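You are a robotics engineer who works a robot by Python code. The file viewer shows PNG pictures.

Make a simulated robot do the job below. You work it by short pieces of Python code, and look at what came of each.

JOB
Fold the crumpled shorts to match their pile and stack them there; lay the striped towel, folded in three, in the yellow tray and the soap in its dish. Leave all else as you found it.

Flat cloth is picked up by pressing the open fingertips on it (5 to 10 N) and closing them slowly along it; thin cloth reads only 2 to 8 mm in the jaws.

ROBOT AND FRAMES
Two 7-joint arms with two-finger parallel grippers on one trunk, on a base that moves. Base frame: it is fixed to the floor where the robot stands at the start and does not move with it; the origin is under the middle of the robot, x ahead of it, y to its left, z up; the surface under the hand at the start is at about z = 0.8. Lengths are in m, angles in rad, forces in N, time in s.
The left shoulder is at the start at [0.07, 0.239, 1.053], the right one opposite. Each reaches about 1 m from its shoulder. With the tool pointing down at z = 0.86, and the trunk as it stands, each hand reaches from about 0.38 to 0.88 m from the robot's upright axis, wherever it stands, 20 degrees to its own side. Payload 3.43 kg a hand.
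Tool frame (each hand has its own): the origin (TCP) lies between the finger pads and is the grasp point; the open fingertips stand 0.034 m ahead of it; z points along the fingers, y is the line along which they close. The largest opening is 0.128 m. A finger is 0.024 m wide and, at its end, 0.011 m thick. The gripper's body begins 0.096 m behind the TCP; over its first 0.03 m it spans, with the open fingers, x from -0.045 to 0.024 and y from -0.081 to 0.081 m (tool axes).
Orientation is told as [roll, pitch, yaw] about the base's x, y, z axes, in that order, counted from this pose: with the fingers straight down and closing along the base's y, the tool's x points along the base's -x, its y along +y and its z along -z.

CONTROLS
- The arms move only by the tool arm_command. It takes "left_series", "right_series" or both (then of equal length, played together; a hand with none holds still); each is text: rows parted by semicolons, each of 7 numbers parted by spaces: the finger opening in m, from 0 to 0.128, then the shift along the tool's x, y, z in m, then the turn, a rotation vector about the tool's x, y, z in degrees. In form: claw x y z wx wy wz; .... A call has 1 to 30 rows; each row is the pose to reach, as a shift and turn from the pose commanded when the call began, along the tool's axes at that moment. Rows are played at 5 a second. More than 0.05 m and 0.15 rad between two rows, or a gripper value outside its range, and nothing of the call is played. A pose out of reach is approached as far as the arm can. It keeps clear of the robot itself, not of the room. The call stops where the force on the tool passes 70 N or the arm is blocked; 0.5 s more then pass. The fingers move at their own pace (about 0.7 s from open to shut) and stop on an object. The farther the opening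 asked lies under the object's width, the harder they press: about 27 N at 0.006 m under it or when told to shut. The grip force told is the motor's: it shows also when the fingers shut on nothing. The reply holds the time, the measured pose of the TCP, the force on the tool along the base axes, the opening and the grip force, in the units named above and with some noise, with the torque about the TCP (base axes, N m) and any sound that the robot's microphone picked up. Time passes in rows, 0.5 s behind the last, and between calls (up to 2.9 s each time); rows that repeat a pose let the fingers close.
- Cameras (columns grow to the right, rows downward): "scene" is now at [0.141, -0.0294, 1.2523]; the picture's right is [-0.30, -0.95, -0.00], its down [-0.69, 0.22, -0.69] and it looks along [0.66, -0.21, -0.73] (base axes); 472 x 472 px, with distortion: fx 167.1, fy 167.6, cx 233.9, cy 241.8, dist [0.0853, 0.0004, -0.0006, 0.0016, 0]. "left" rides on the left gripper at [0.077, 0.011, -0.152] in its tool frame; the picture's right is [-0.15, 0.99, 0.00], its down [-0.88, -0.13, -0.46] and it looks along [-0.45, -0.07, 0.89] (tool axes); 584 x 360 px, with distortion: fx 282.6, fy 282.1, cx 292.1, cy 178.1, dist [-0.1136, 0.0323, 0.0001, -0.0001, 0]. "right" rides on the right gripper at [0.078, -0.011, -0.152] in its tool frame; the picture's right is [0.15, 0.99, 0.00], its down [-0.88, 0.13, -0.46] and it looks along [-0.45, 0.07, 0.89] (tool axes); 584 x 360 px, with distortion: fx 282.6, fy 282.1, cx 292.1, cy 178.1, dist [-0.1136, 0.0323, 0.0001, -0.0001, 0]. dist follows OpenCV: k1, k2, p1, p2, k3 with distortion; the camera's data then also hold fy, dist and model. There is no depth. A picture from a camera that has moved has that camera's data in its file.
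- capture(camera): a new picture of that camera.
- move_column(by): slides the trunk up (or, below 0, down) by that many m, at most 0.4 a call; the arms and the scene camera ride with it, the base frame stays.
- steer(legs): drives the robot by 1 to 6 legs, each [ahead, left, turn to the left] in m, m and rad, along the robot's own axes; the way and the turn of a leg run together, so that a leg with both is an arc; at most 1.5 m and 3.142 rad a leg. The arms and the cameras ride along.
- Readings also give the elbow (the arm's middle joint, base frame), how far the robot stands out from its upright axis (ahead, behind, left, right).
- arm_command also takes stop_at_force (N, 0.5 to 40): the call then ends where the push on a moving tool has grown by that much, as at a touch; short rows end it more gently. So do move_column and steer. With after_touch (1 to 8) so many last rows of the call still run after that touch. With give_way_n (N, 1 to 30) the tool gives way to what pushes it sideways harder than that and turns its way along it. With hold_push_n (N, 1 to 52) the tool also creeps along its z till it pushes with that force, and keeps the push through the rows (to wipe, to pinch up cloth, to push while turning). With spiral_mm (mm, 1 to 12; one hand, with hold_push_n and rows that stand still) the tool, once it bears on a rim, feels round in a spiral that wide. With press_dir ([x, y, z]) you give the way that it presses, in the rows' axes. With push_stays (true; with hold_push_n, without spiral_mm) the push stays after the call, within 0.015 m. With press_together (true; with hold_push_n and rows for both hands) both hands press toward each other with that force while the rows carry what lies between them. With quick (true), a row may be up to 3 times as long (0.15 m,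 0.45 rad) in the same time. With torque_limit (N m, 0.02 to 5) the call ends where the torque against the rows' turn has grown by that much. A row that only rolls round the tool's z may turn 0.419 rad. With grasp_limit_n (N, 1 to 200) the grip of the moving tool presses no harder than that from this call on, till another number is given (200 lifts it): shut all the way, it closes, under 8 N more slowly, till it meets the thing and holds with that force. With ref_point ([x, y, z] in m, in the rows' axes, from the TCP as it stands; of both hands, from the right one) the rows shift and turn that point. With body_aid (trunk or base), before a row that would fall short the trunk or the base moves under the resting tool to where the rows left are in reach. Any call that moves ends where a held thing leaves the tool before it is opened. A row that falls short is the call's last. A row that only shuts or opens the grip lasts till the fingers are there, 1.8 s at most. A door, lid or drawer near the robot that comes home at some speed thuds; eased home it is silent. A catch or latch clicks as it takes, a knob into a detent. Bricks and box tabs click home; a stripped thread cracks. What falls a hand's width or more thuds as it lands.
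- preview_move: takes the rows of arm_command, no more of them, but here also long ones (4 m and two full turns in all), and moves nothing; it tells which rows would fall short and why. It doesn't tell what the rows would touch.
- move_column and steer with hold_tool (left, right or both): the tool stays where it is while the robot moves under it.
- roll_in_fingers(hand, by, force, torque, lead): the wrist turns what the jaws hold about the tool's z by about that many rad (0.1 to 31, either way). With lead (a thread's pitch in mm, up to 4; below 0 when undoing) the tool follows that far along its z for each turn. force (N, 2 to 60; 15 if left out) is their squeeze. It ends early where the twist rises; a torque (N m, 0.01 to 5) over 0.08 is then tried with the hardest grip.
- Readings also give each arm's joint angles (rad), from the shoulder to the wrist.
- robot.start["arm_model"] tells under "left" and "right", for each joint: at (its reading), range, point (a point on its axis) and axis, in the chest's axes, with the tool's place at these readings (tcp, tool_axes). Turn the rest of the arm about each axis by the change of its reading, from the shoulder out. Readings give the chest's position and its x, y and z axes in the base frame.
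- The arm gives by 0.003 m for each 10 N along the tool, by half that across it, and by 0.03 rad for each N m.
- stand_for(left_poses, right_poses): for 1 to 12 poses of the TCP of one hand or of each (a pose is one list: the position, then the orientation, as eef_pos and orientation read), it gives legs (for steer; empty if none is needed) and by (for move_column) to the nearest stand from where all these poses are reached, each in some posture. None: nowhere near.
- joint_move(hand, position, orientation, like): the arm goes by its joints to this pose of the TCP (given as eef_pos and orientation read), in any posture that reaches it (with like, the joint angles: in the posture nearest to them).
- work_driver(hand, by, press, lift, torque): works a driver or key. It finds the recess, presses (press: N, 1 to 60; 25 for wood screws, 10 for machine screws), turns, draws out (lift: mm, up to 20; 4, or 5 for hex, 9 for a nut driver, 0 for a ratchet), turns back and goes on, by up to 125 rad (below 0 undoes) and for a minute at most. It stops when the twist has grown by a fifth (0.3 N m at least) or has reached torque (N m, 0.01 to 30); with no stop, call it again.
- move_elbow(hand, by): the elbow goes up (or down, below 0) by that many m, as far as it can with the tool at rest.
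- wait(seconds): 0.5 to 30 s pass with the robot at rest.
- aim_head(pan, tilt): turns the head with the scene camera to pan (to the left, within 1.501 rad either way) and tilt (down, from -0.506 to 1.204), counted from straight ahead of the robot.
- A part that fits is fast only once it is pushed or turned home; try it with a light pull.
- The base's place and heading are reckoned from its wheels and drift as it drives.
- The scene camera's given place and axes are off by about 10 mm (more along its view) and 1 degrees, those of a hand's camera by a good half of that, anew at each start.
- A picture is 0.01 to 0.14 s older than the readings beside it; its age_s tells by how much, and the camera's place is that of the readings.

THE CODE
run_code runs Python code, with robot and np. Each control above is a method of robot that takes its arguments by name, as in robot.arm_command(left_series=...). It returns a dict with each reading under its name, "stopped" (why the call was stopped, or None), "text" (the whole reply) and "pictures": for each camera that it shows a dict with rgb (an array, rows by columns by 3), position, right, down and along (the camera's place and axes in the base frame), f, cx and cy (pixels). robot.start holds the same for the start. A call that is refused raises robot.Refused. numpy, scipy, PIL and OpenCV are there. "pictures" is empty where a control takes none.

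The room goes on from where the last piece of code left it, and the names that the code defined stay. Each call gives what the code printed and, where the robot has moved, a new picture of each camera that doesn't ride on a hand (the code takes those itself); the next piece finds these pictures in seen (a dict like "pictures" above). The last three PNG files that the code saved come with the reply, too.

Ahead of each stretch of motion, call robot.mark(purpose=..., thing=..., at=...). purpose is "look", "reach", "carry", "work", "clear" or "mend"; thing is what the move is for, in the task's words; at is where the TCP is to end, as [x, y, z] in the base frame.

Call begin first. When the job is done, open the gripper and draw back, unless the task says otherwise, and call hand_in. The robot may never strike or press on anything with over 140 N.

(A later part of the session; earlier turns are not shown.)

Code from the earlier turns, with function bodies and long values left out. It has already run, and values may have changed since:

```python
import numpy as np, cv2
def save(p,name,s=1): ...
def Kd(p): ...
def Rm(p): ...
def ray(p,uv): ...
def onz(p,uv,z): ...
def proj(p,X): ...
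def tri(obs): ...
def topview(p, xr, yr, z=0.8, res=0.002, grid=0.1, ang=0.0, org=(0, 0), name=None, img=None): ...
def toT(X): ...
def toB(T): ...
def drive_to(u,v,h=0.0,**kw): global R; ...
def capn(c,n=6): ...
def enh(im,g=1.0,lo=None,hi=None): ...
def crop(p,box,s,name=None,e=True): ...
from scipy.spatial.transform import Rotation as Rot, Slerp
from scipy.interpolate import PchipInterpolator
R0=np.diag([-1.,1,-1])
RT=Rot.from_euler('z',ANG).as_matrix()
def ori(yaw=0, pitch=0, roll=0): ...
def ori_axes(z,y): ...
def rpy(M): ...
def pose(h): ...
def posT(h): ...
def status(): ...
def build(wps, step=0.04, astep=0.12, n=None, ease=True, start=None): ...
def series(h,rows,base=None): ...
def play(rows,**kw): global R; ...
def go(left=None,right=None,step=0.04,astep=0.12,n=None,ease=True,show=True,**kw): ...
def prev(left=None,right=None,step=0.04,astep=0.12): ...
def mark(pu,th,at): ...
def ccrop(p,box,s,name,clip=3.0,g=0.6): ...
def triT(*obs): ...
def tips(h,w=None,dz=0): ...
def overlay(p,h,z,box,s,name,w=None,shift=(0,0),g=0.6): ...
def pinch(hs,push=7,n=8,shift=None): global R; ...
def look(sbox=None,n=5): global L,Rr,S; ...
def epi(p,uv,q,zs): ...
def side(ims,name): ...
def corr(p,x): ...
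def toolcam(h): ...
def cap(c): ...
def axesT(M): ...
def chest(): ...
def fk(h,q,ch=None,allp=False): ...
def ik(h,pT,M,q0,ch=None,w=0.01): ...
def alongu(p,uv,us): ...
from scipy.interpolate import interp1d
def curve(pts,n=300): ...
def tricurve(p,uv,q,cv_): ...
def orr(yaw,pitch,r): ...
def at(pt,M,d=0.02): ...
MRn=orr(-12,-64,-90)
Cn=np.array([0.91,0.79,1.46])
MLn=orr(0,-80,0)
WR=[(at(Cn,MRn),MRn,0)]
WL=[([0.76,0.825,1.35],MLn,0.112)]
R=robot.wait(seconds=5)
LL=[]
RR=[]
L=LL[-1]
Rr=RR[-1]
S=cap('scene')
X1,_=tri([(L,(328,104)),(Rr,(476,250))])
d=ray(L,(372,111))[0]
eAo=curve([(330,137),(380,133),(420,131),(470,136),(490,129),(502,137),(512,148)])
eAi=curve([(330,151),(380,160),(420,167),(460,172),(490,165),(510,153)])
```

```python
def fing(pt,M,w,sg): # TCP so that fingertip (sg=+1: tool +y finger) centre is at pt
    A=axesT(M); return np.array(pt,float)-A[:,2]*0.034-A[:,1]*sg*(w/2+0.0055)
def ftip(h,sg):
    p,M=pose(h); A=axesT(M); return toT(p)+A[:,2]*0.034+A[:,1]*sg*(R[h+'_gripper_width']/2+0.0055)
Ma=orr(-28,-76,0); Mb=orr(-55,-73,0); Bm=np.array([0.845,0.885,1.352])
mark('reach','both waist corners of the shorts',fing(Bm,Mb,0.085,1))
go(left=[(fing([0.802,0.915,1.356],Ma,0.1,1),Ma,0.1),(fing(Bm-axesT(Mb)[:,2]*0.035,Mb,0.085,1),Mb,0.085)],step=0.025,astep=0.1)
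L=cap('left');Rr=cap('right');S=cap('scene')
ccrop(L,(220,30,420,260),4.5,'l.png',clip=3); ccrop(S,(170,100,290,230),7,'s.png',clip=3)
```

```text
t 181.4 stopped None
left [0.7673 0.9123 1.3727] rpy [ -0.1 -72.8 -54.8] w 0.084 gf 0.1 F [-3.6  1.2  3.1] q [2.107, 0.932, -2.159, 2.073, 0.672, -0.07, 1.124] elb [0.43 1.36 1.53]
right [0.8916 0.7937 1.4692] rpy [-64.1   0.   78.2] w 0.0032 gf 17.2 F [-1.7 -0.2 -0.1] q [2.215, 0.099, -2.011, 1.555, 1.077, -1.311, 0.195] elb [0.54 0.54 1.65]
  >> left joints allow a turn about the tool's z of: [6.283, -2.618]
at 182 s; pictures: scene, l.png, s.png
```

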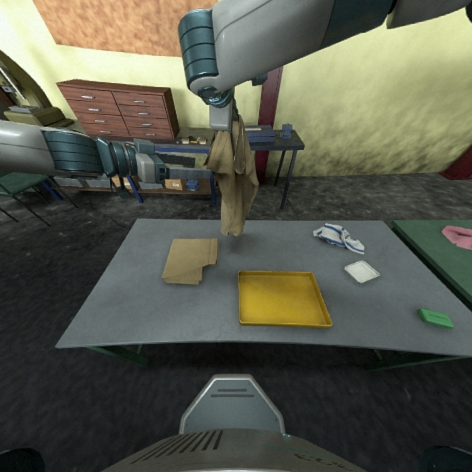

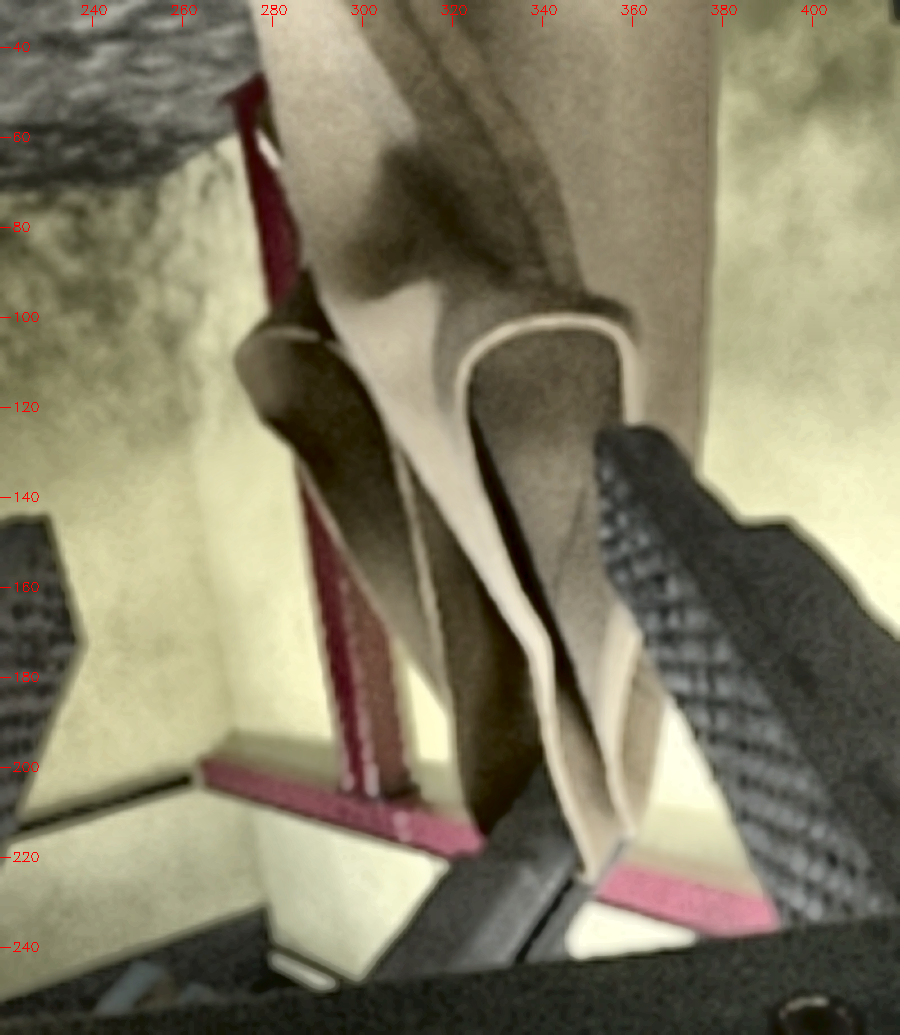

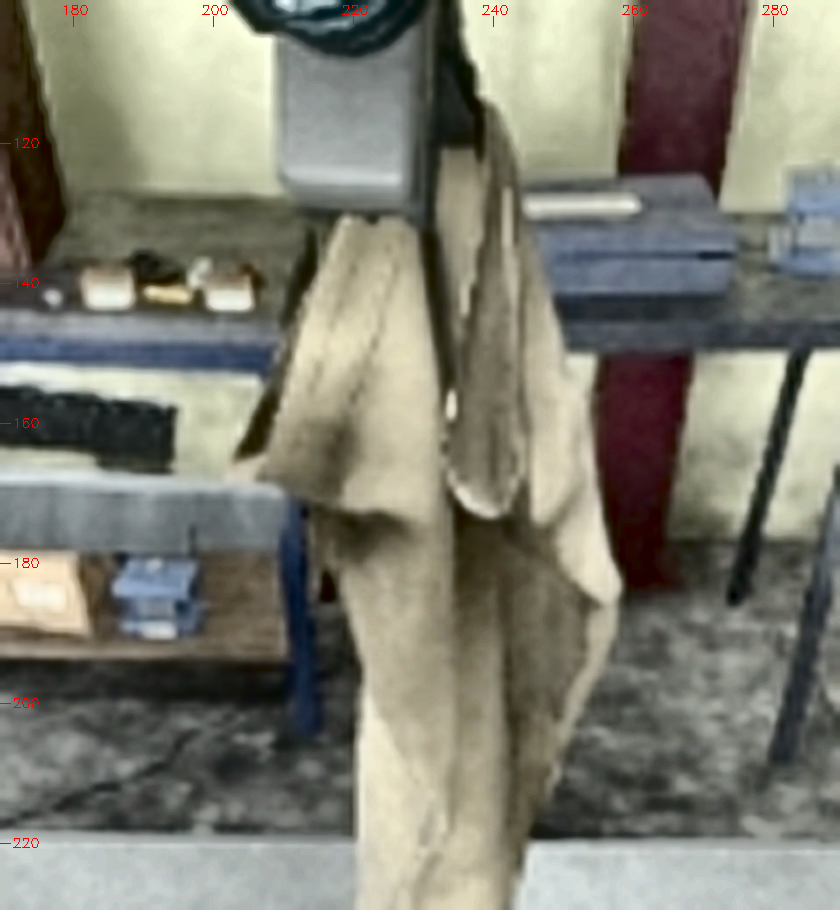

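```python
p0=posT('left'); A=axesT(pose('left')[1])
go(left=[(p0-A[:,1]*0.008+A[:,2]*0.02,None,0.085),(p0-A[:,1]*0.009+A[:,2]*0.072+A[:,0]*0.002,None,0.085)],step=0.018,ease=False)
L=cap('left');Rr=cap('right');S=cap('scene')
print(ftip('left',1),ftip('left',-1))
ccrop(L,(220,30,420,260),4.5,'l.png',clip=3); ccrop(S,(170,100,290,230),7,'s.png',clip=3)
```

```text
t 183.4 stopped None
left [0.7995 0.8513 1.3496] rpy [ -0.2 -72.7 -54.7] w 0.084 gf 0.0 F [-4.1  1.4  2.9] q [1.895, 0.808, -1.957, 1.988, 0.62, -0.178, 1.138] elb [0.49 1.32 1.49]
right [0.8919 0.7934 1.4691] rpy [-64.1   0.   78.2] w 0.0032 gf 18.1 F [-2.5  0.2  0.5] q [2.215, 0.099, -2.011, 1.557, 1.077, -1.312, 0.195] elb [0.54 0.54 1.65]
  >> left joints allow a turn about the tool's z of: [6.109, -2.793]
[0.857  0.8521 1.3395] [0.7794 0.7974 1.3395]
at 184 s; pictures: scene, l.png, s.png
```

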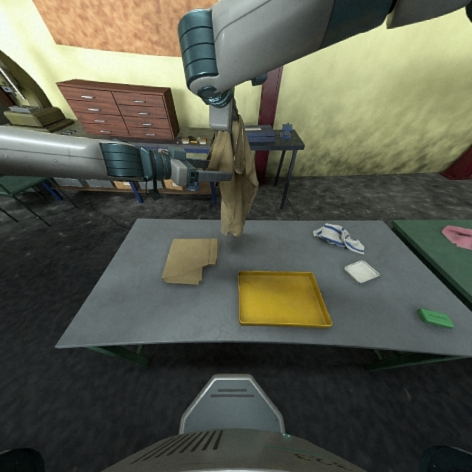

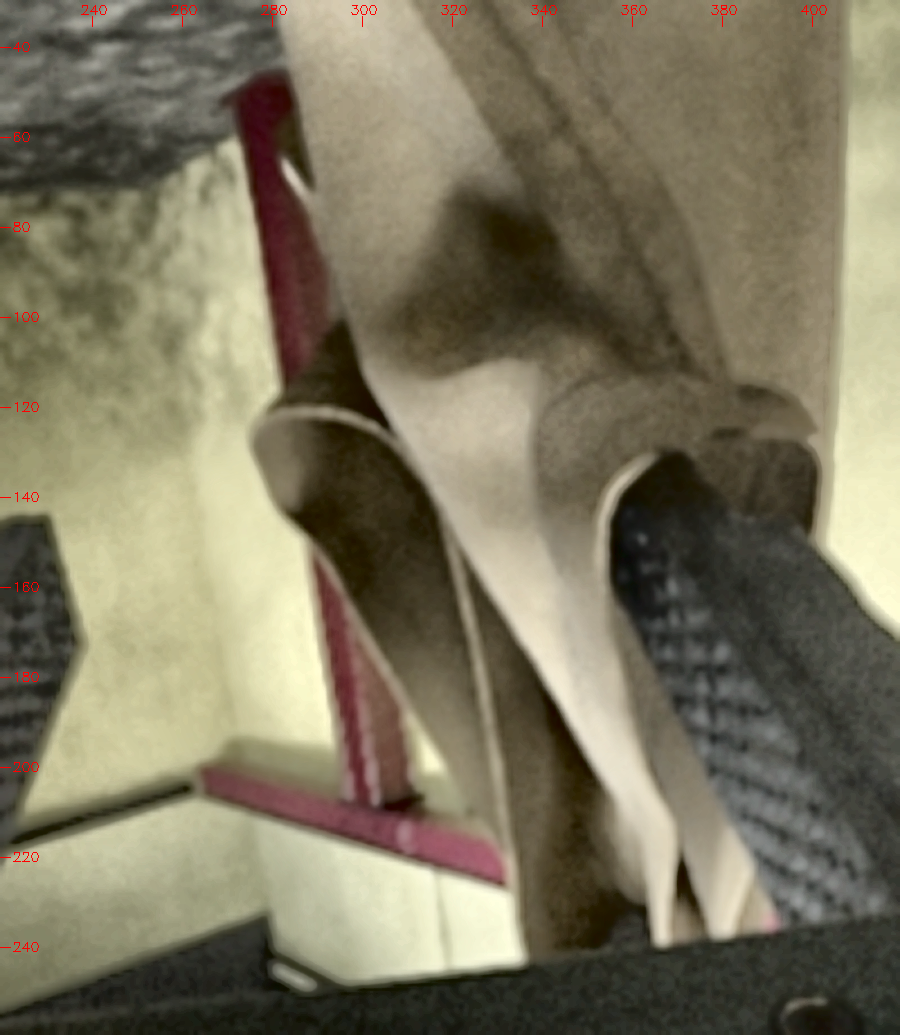

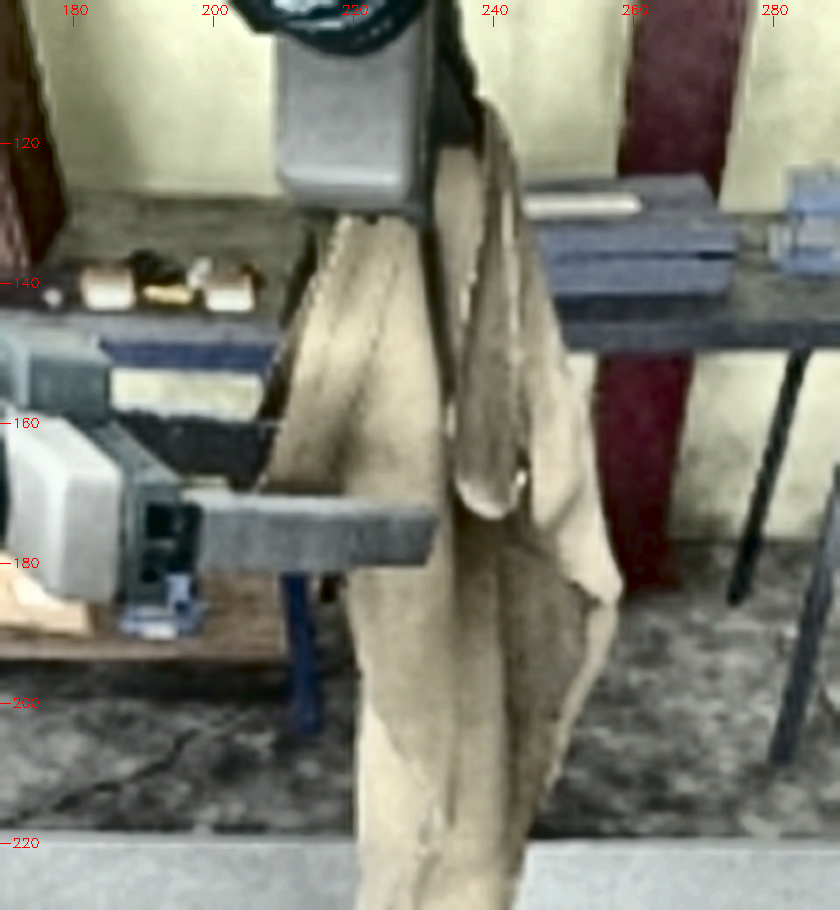

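```python
def fingE(E,M,w,sg=1,d=0.033): return fing(np.array(E)+axesT(M)[:,2]*d,M,w,sg)
Ma=orr(-25,-74,0); Mb=orr(4,-76,0)
go(left=[(fingE([0.818,0.875,1.347],Ma,0.08),Ma,0.08),(fingE([0.802,0.857,1.346],Mb,0.075),Mb,0.075)],step=0.015,astep=0.07,stop_at_force=8)
L=cap('left');Rr=cap('right');S=cap('scene')
print(ftip('left',1),ftip('left',-1))
ccrop(L,(180,30,420,260),4.5,'l.png',clip=3); ccrop(Rr,(320,60,584,320),4,'r.png',clip=3)
```

```text
t 188.1 stopped None
left [0.8037 0.8128 1.346 ] rpy [  0.1 -75.9   3.9] w 0.0749 gf 0.1 F [-3.6  3.6  3.2] q [1.623, 0.321, -1.625, 2.087, 0.29, -1.815, 1.693] elb [0.6  1.13 1.42]
right [0.8916 0.7922 1.469 ] rpy [-64.   -0.1  78.2] w 0.0032 gf 18.2 F [-1.5  0.5 -0.5] q [2.213, 0.098, -2.011, 1.559, 1.077, -1.312, 0.199] elb [0.54 0.54 1.65]
  >> left joints allow a turn about the tool's z of: [5.585, -2.618]
[0.8336 0.8579 1.3377] [0.8396 0.7722 1.3377]
at 189 s; pictures: scene, l.png, r.png
```

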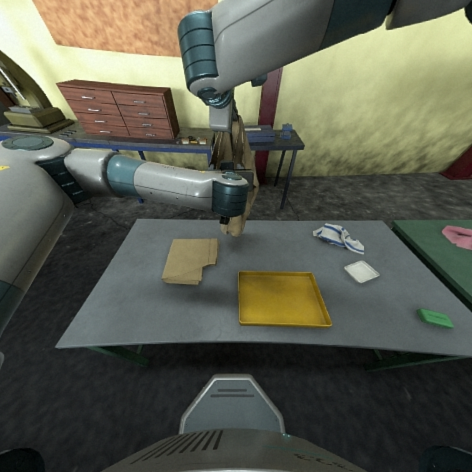

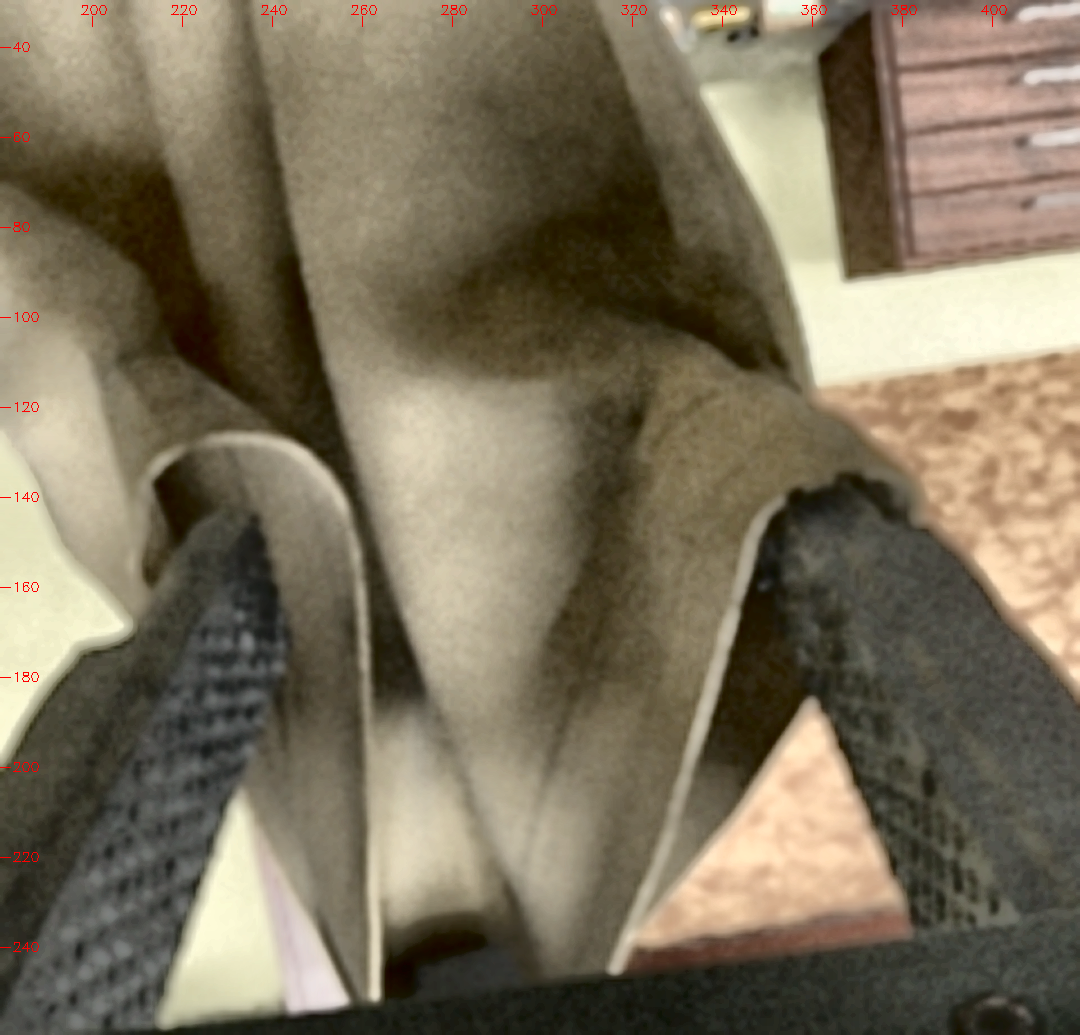

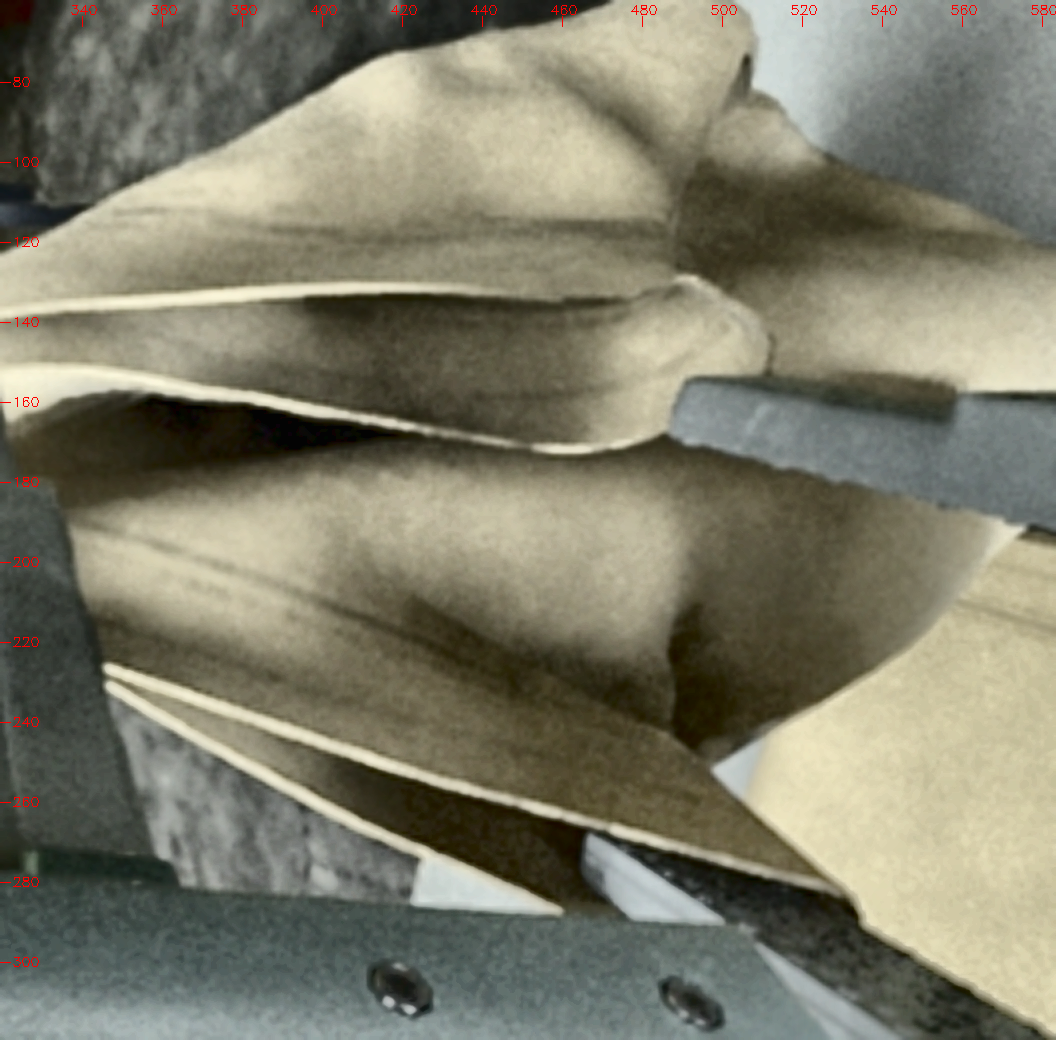

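```python
p0=posT('left'); A=axesT(pose('left')[1])
go(left=[(p0+A[:,2]*0.022+A[:,0]*0.001,None,0.075),(p0+A[:,2]*0.054-A[:,1]*0.006-A[:,0]*0.001,None,0.075)],step=0.014,ease=False)
L=cap('left');Rr=cap('right');S=cap('scene')
print(ftip('left',1),ftip('left',-1))
ccrop(L,(180,30,420,260),4.5,'l.png',clip=3); ccrop(Rr,(320,60,584,320),4,'r.png',clip=3)
```

```text
t 190.0 stopped None
left [0.8567 0.8105 1.334 ] rpy [ -0.  -75.8   4.1] w 0.0749 gf 0.1 F [-4.2  2.3  2.4] q [1.616, 0.316, -1.649, 1.929, 0.267, -1.663, 1.672] elb [0.6  1.13 1.42]
right [0.8921 0.7925 1.4689] rpy [-64.1  -0.1  78.2] w 0.0032 gf 16.9 F [-2.4 -0.2 -0.3] q [2.215, 0.098, -2.012, 1.557, 1.077, -1.311, 0.199] elb [0.54 0.54 1.65]
  >> left joints allow a turn about the tool's z of: [5.585, -2.618]
[0.8865 0.8557 1.3257] [0.8926 0.7701 1.3257]
at 190 s; pictures: scene, l.png, r.png
```

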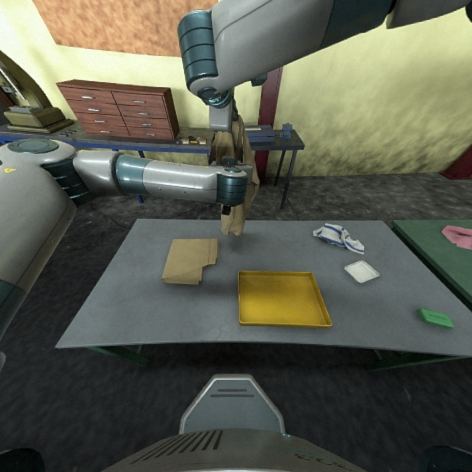

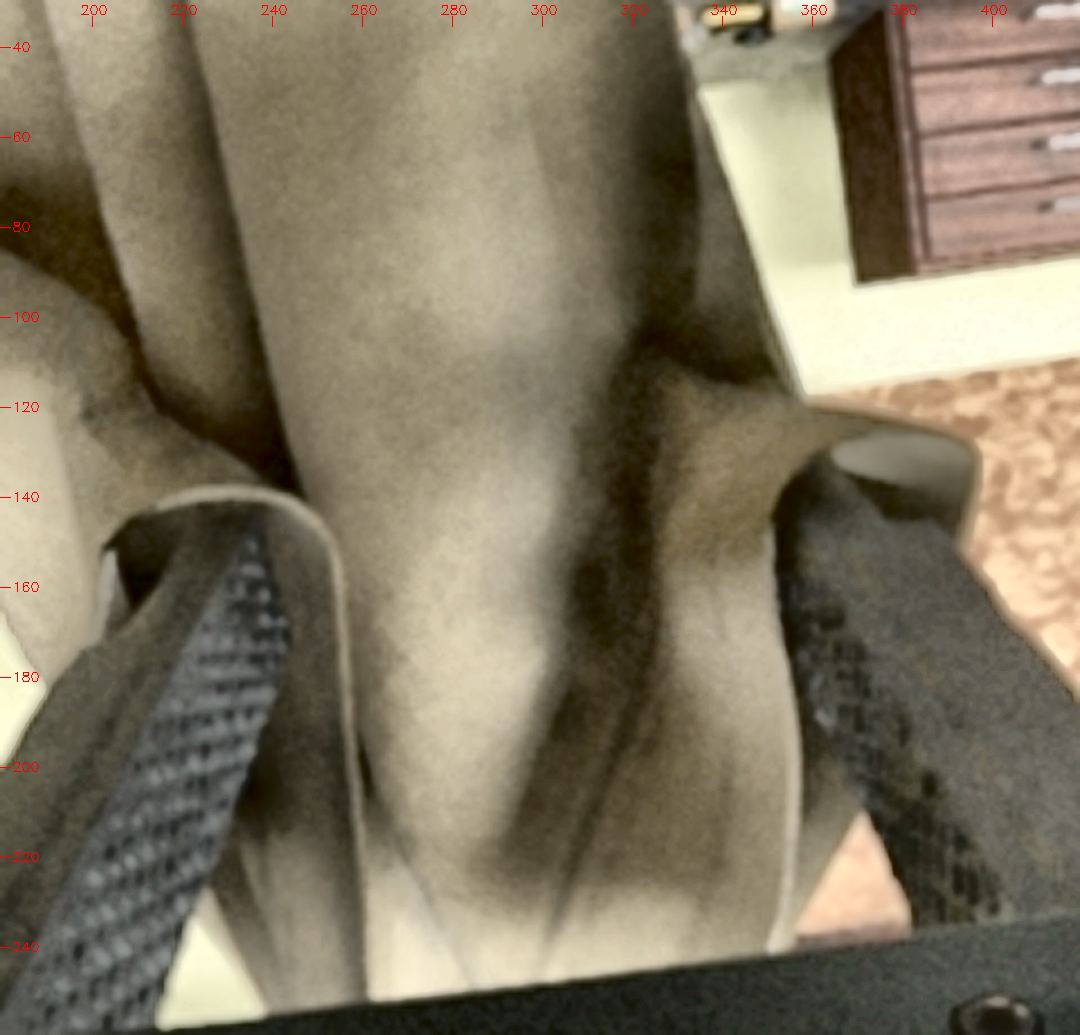

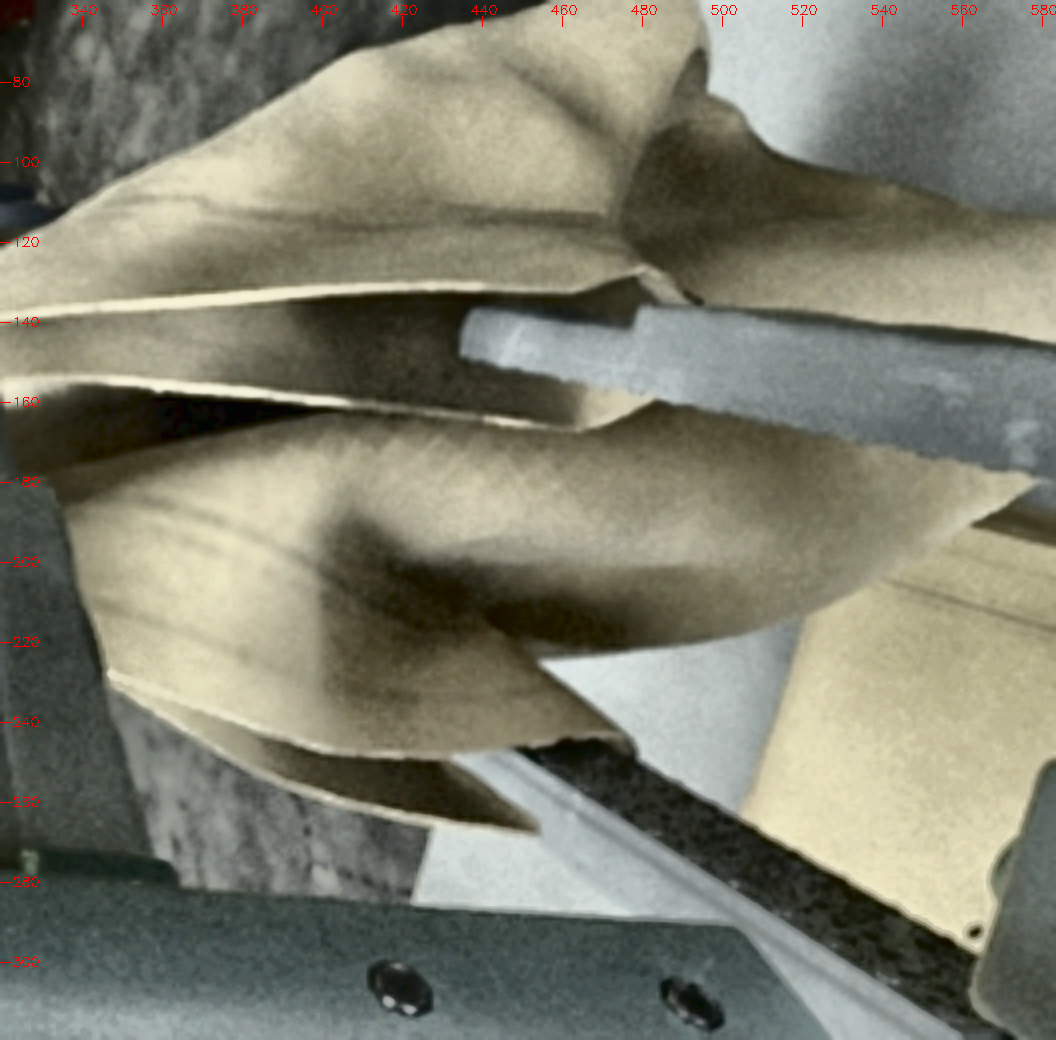

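```python
H=posT('right')+axesT(pose('right')[1])[:,2]*0.003; print(H)
def EP(E,M,d=0.025): return np.array(E,float)+axesT(M)[:,2]*(d-0.034)
Es=[(0.868,0.799,1.313),(0.832,0.798,1.324),(0.795,0.798,1.346)]
MLs=[orr(1,-73,0),orr(-2,-66,0),orr(-5,-56,0)]; MRs=[orr(-10,-62,-90),orr(-7,-57,-90),orr(-5,-52,-90)]
WL=[(EP(e,m),m,g) for e,m,g in zip(Es,MLs,(0.07,0.062,0.05))]; WR=[(at(H,m,0.003),m,0) for m in MRs]
prev(left=WL,right=WR,step=0.015,astep=0.05)
mark('work','shorts, leg on leg',WL[-1][0])
go(left=WL[:1],right=WR[:1],step=0.008,astep=0.05,stop_at_force=5,ease=False)
L=cap('left');Rr=cap('right')
ccrop(L,(180,30,420,260),4.5,'l.png',clip=3); ccrop(Rr,(320,60,584,320),4,'r.png',clip=3)
```

```text
[0.8947 0.7919 1.4676]
rows 10 every row is in reach
t 193.4 stopped None
left [0.8597 0.799  1.3162] rpy [ -0.9 -73.4   1.7] w 0.0689 gf 0.0 F [-3.3  3.   4.7] q [1.59, 0.321, -1.642, 1.915, 0.283, -1.588, 1.651] elb [0.6  1.13 1.41]
right [0.8919 0.7918 1.4687] rpy [-62.    0.   80.1] w 0.0035 gf 18.3 F [-1.2  0.2 -1.5] q [2.213, 0.119, -1.997, 1.555, 1.103, -1.281, 0.148] elb [0.54 0.53 1.65]
  >> left joints allow a turn about the tool's z of: [5.585, -2.618]
  >> right joints allow a turn about the tool's z of: [3.84, -3.316]
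at 194 s; pictures: scene, l.png, r.png
```

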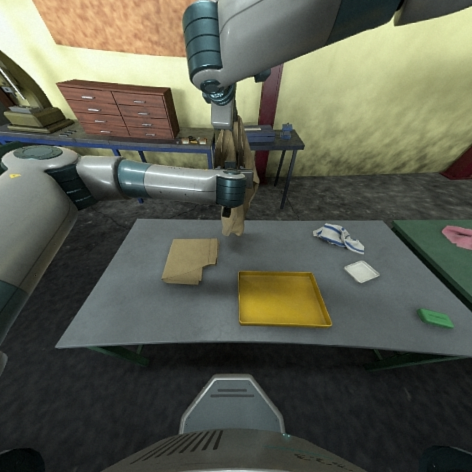

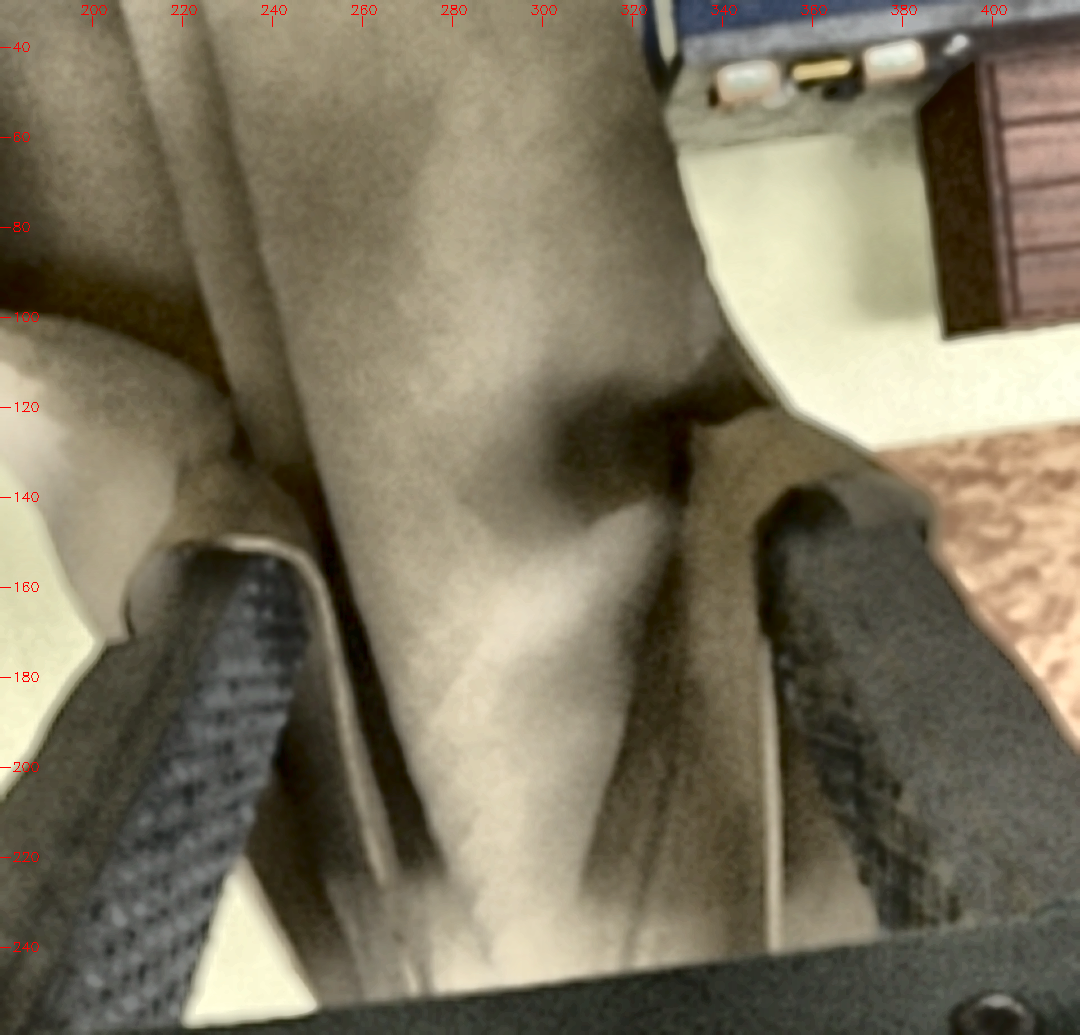

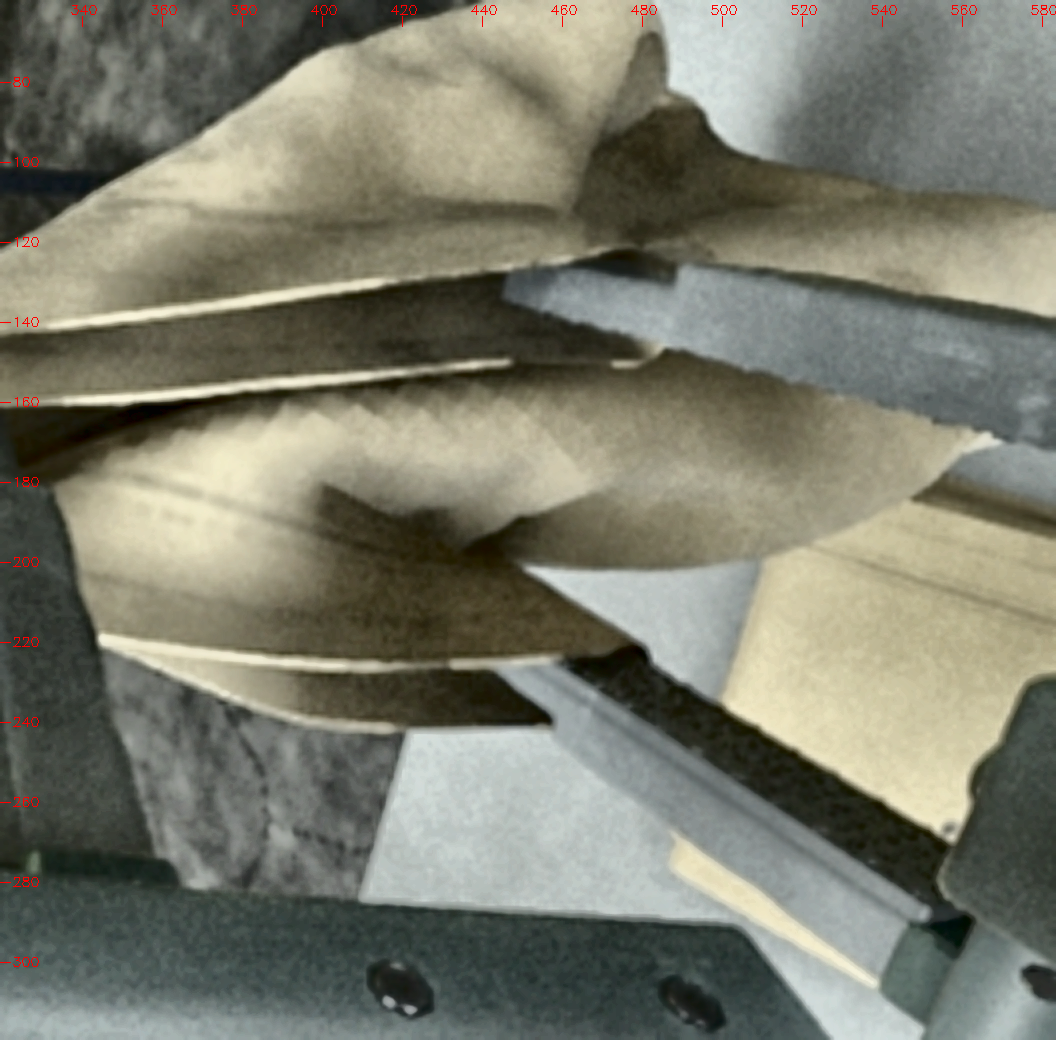

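```python
Es=[(0.832,0.803,1.321),(0.795,0.802,1.342)]
WL=[(EP(e,m),m,g) for e,m,g in zip(Es,MLs[1:],(0.062,0.05))]
go(left=WL,right=WR[1:],step=0.012,astep=0.05,stop_at_force=7,ease=False)
L=cap('left');Rr=cap('right')
ccrop(L,(180,30,420,260),4.5,'l.png',clip=3); ccrop(Rr,(320,60,584,320),4,'r.png',clip=3)
```

```text
t 199.7 stopped None
left [0.7881 0.8035 1.3479] rpy [ -0.4 -56.2  -4.6] w 0.0486 gf 0.0 F [1.6 1.  7. ] q [1.691, 0.38, -1.484, 2.054, 0.744, -1.628, 1.536] elb [0.59 1.16 1.46]
right [0.8909 0.7929 1.4688] rpy [-51.8  -0.1  84.9] w 0.0042 gf 20.5 F [-5.8 -0.3 -5. ] q [2.197, 0.157, -1.927, 1.47, 1.3, -1.225, -0.094] elb [0.54 0.51 1.64]
  >> left joints allow a turn about the tool's z of: [5.411, -2.094]
  >> right joints allow a turn about the tool's z of: [3.84, -2.793]
at 200 s; pictures: scene, l.png, r.png
```

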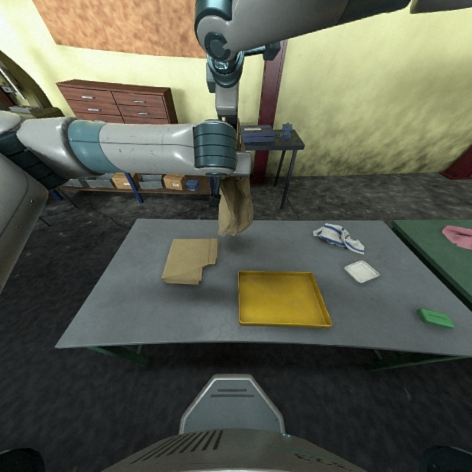

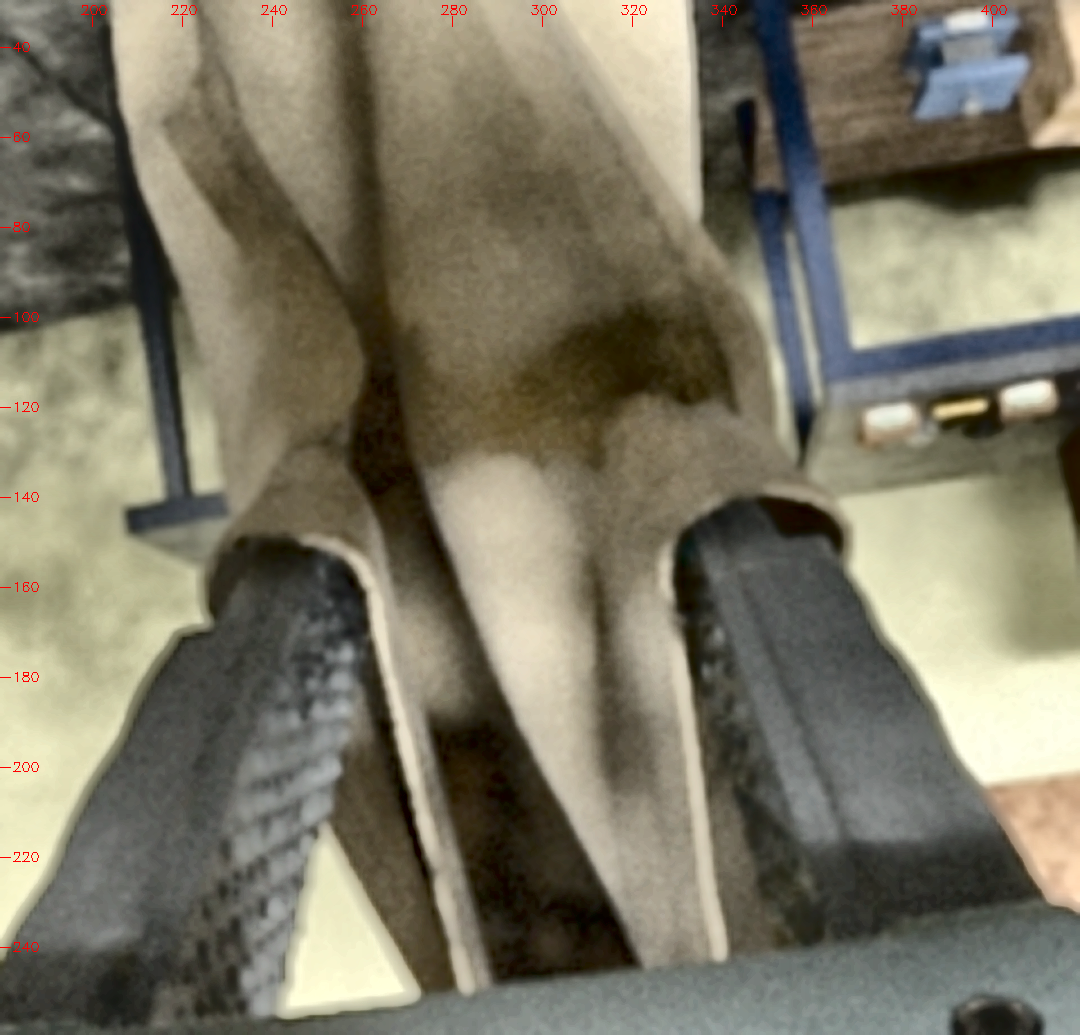

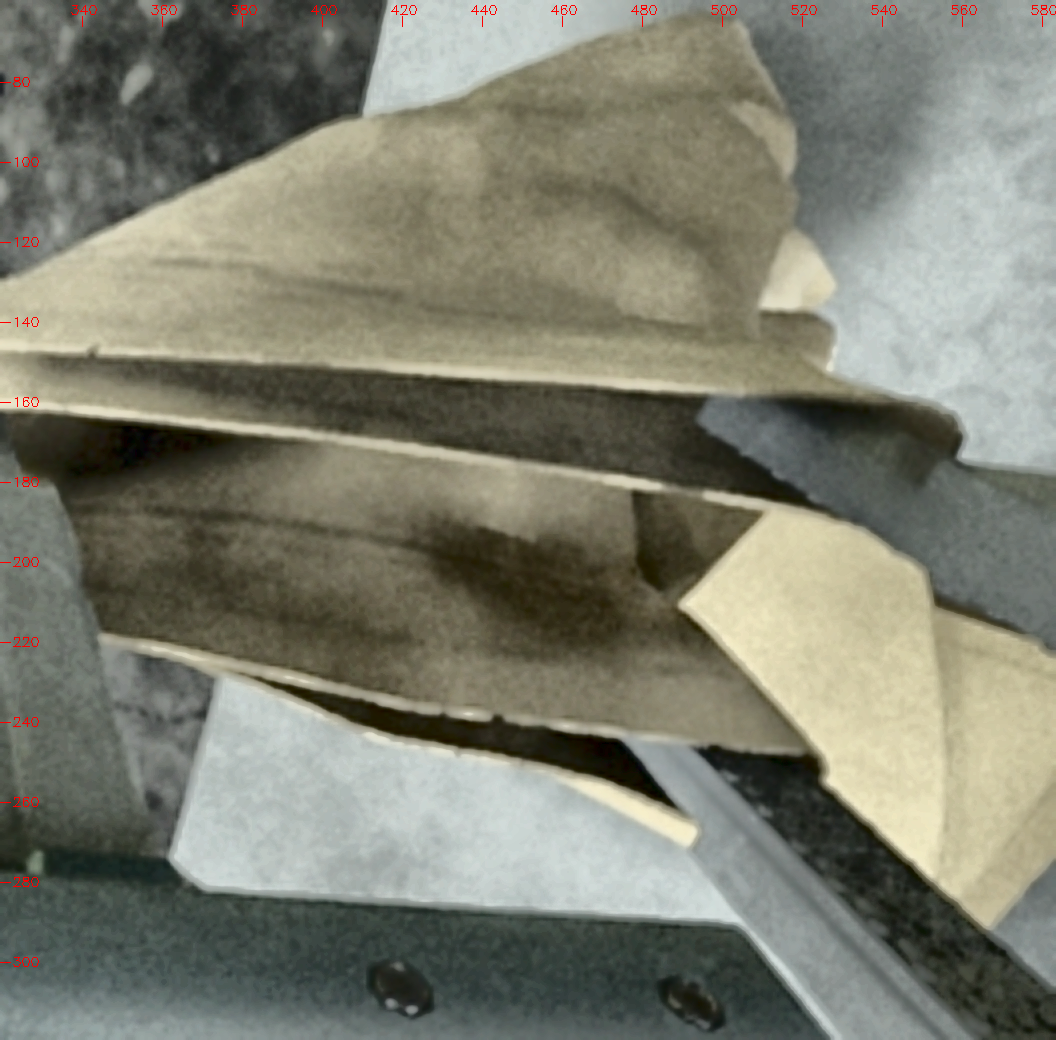

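```python
pl,Ml=pose('left')
play({'left':[(pl,Ml,g) for g in (0.035,0.02,0.0,0.0)]}); status()
L=cap('left');Rr=cap('right');S=cap('scene')
ccrop(L,(180,30,420,260),4.5,'l.png',clip=3); ccrop(Rr,(320,60,584,320),4,'r.png',clip=3)
```

```text
t 203.9 stopped None
left [0.7883 0.8032 1.3489] rpy [ -0.3 -55.9  -4.4] w 0.0035 gf 21.5 F [1.4 0.4 6.6] q [1.691, 0.379, -1.48, 2.049, 0.75, -1.634, 1.534] elb [0.59 1.16 1.46]
right [0.8908 0.7926 1.4688] rpy [-51.7  -0.3  84.8] w 0.0042 gf 20.1 F [-5.3  0.5 -4.5] q [2.197, 0.159, -1.925, 1.471, 1.302, -1.225, -0.091] elb [0.54 0.51 1.64]
  >> left joints allow a turn about the tool's z of: [5.411, -2.094]
at 204 s; pictures: scene, l.png, r.png
```

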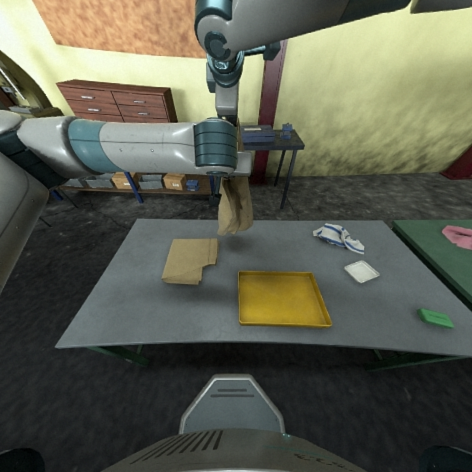

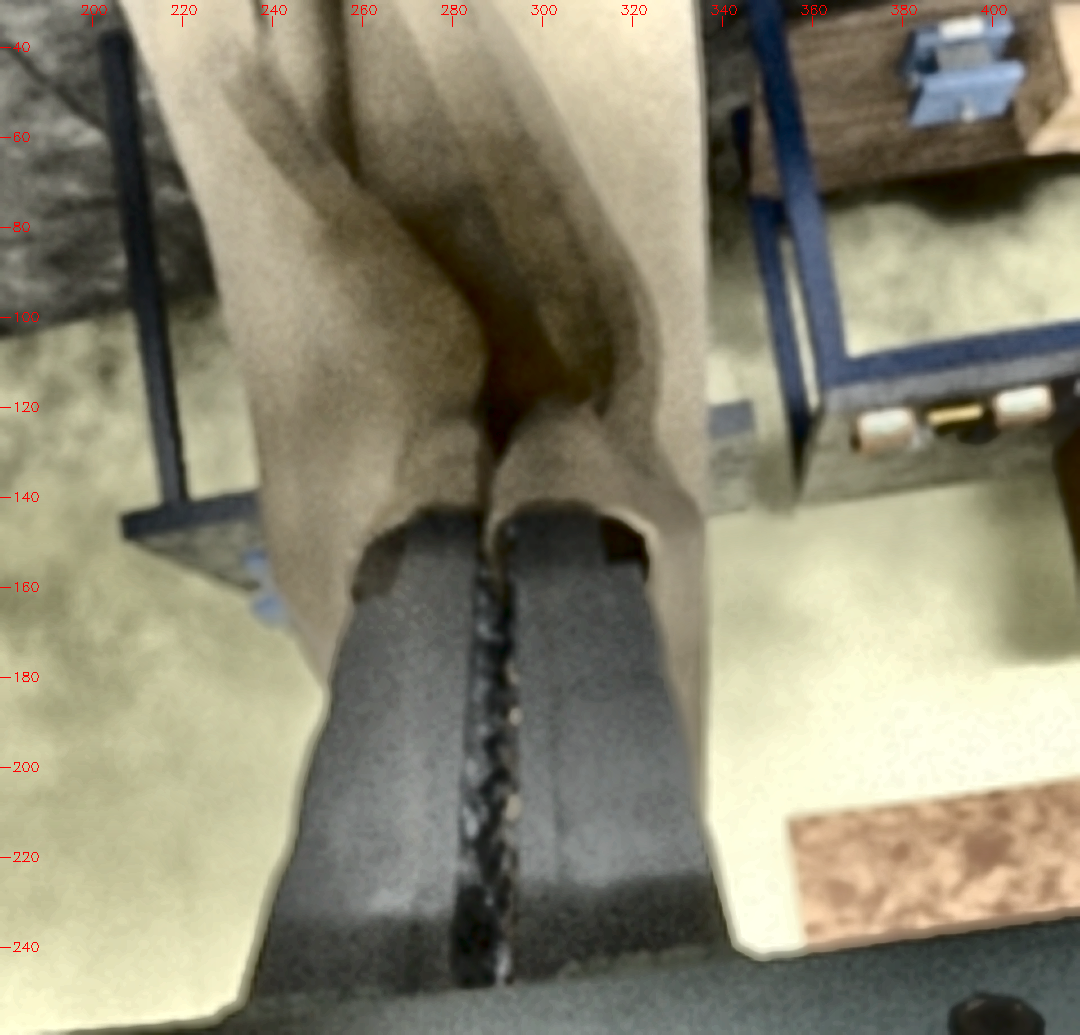

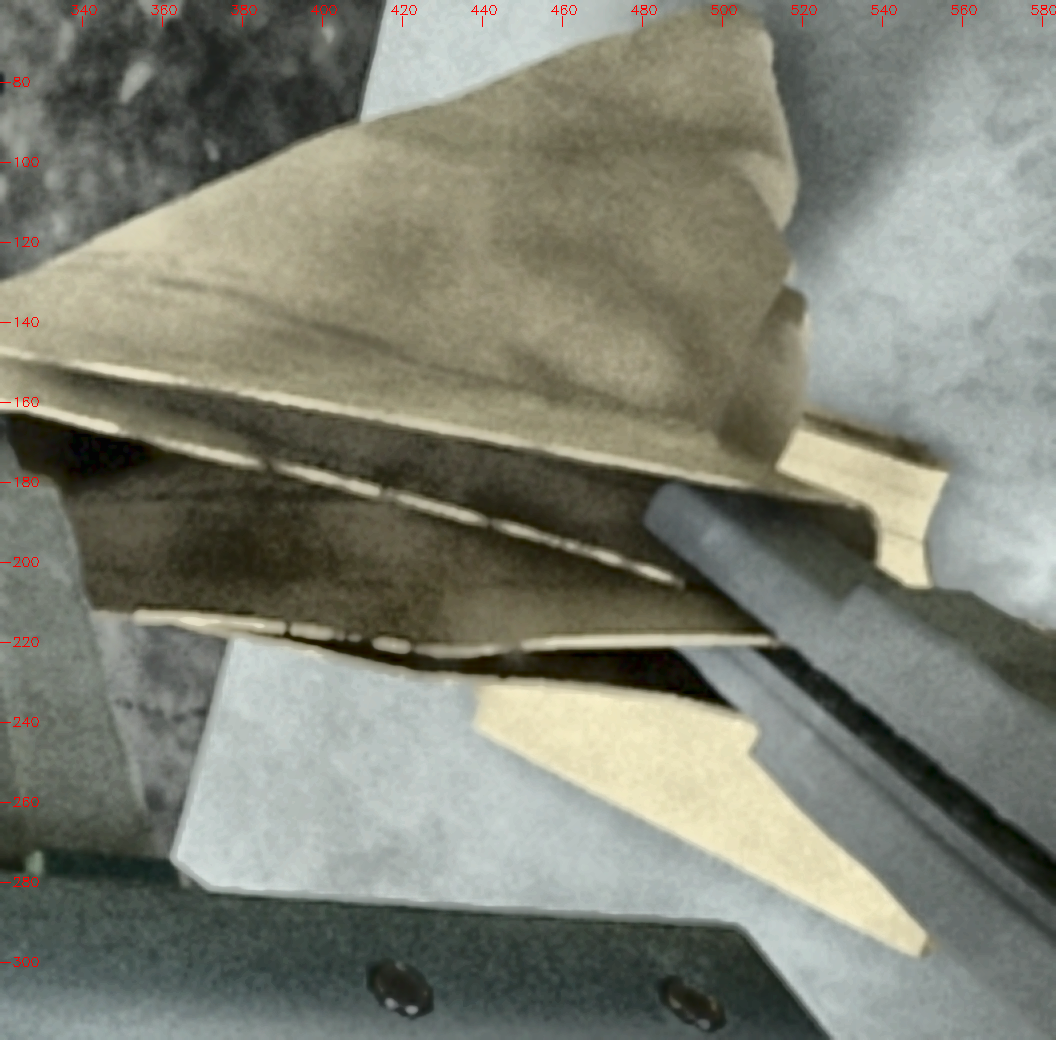

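```python
def E3(ax,deg): return Rot.from_euler(ax,deg,degrees=True).as_matrix()
def pair(mid,h,s=0,lean=0,sp=0.156,splay=4):
    G=E3('z',h)@E3('y',-s)@E3('x',lean); d=G[:,0]; mid=np.array(mid,float)
    ML=RT@G@E3('y',-5-splay)@R0; MR=RT@G@E3('y',-1+splay)@R0@E3('z',-90)
    return (at(mid-d*sp/2,ML,0.009),ML,0),(at(mid+d*sp/2,MR,0.003),MR,0)
def pairpath(keys,sub=4):
    # keys: rows of (u,v,z,h,s,lean,sp,splay), the first being the present state
    K=np.array(keys,float); t=np.arange(len(K)); f=PchipInterpolator(t,K) if len(K)>2 else interp1d(t,K,axis=0)
    WL=[];WR=[]
    for x in np.linspace(0,len(K)-1,(len(K)-1)*sub+1)[1:]:
        k=f(x); a,b=pair(k[:3],*k[3:]); WL.append(a); WR.append(b)
    return dict(left=WL,right=WR)
E=posT('left')+axesT(pose('left')[1])[:,2]*0.009; H=posT('right')+axesT(pose('right')[1])[:,2]*0.003
print(E,H,np.linalg.norm(E-H))
K0=[*((E+H)/2),-5,51,0,0.158,0]
K1=[0.80,0.79,1.45,-45,0,0,0.156,4]
prev(**pairpath([K0,K1],6),step=0.03,astep=0.08)
```

```text
[0.7958 0.8026 1.3439] [0.8932 0.7924 1.4669] 0.1572906284381421
rows 16 every row is in reach
at 205 s; pictures: scene
```

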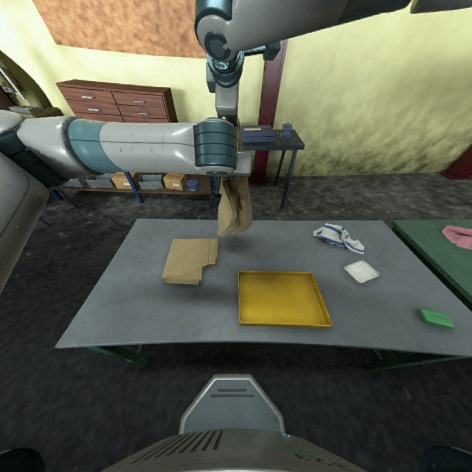

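```python
mark('work','shorts, leg on leg',K1[:3])
go(**pairpath([K0,K1],6),step=0.03,astep=0.08)
R=robot.wait(seconds=1.5)
look((160,90,320,290),n=1)
```

```text
t 209.0 stopped None
left [0.7431 0.8446 1.4566] rpy [ -0.1  -9.1 -45.1] w 0.0032 gf 21.4 F [ 1.6 -2.5 -1.4] q [1.965, 0.361, -1.386, 1.45, 1.854, -1.772, 0.384] elb [0.56 1.15 1.57]
right [0.858  0.7359 1.4569] rpy [ 2.6 -0.3 45. ] w 0.0035 gf 18.8 F [-1.5  1.2 -1.3] q [2.016, 0.003, -1.7, 0.555, 1.963, -1.88, -0.197] elb [0.57 0.58 1.58]
  >> left joints allow a turn about the tool's z of: [3.316, -3.142]
  >> right joints allow a turn about the tool's z of: [3.316, -2.793]
at 211 s; pictures: scene, l.png, r.png, s.png
```

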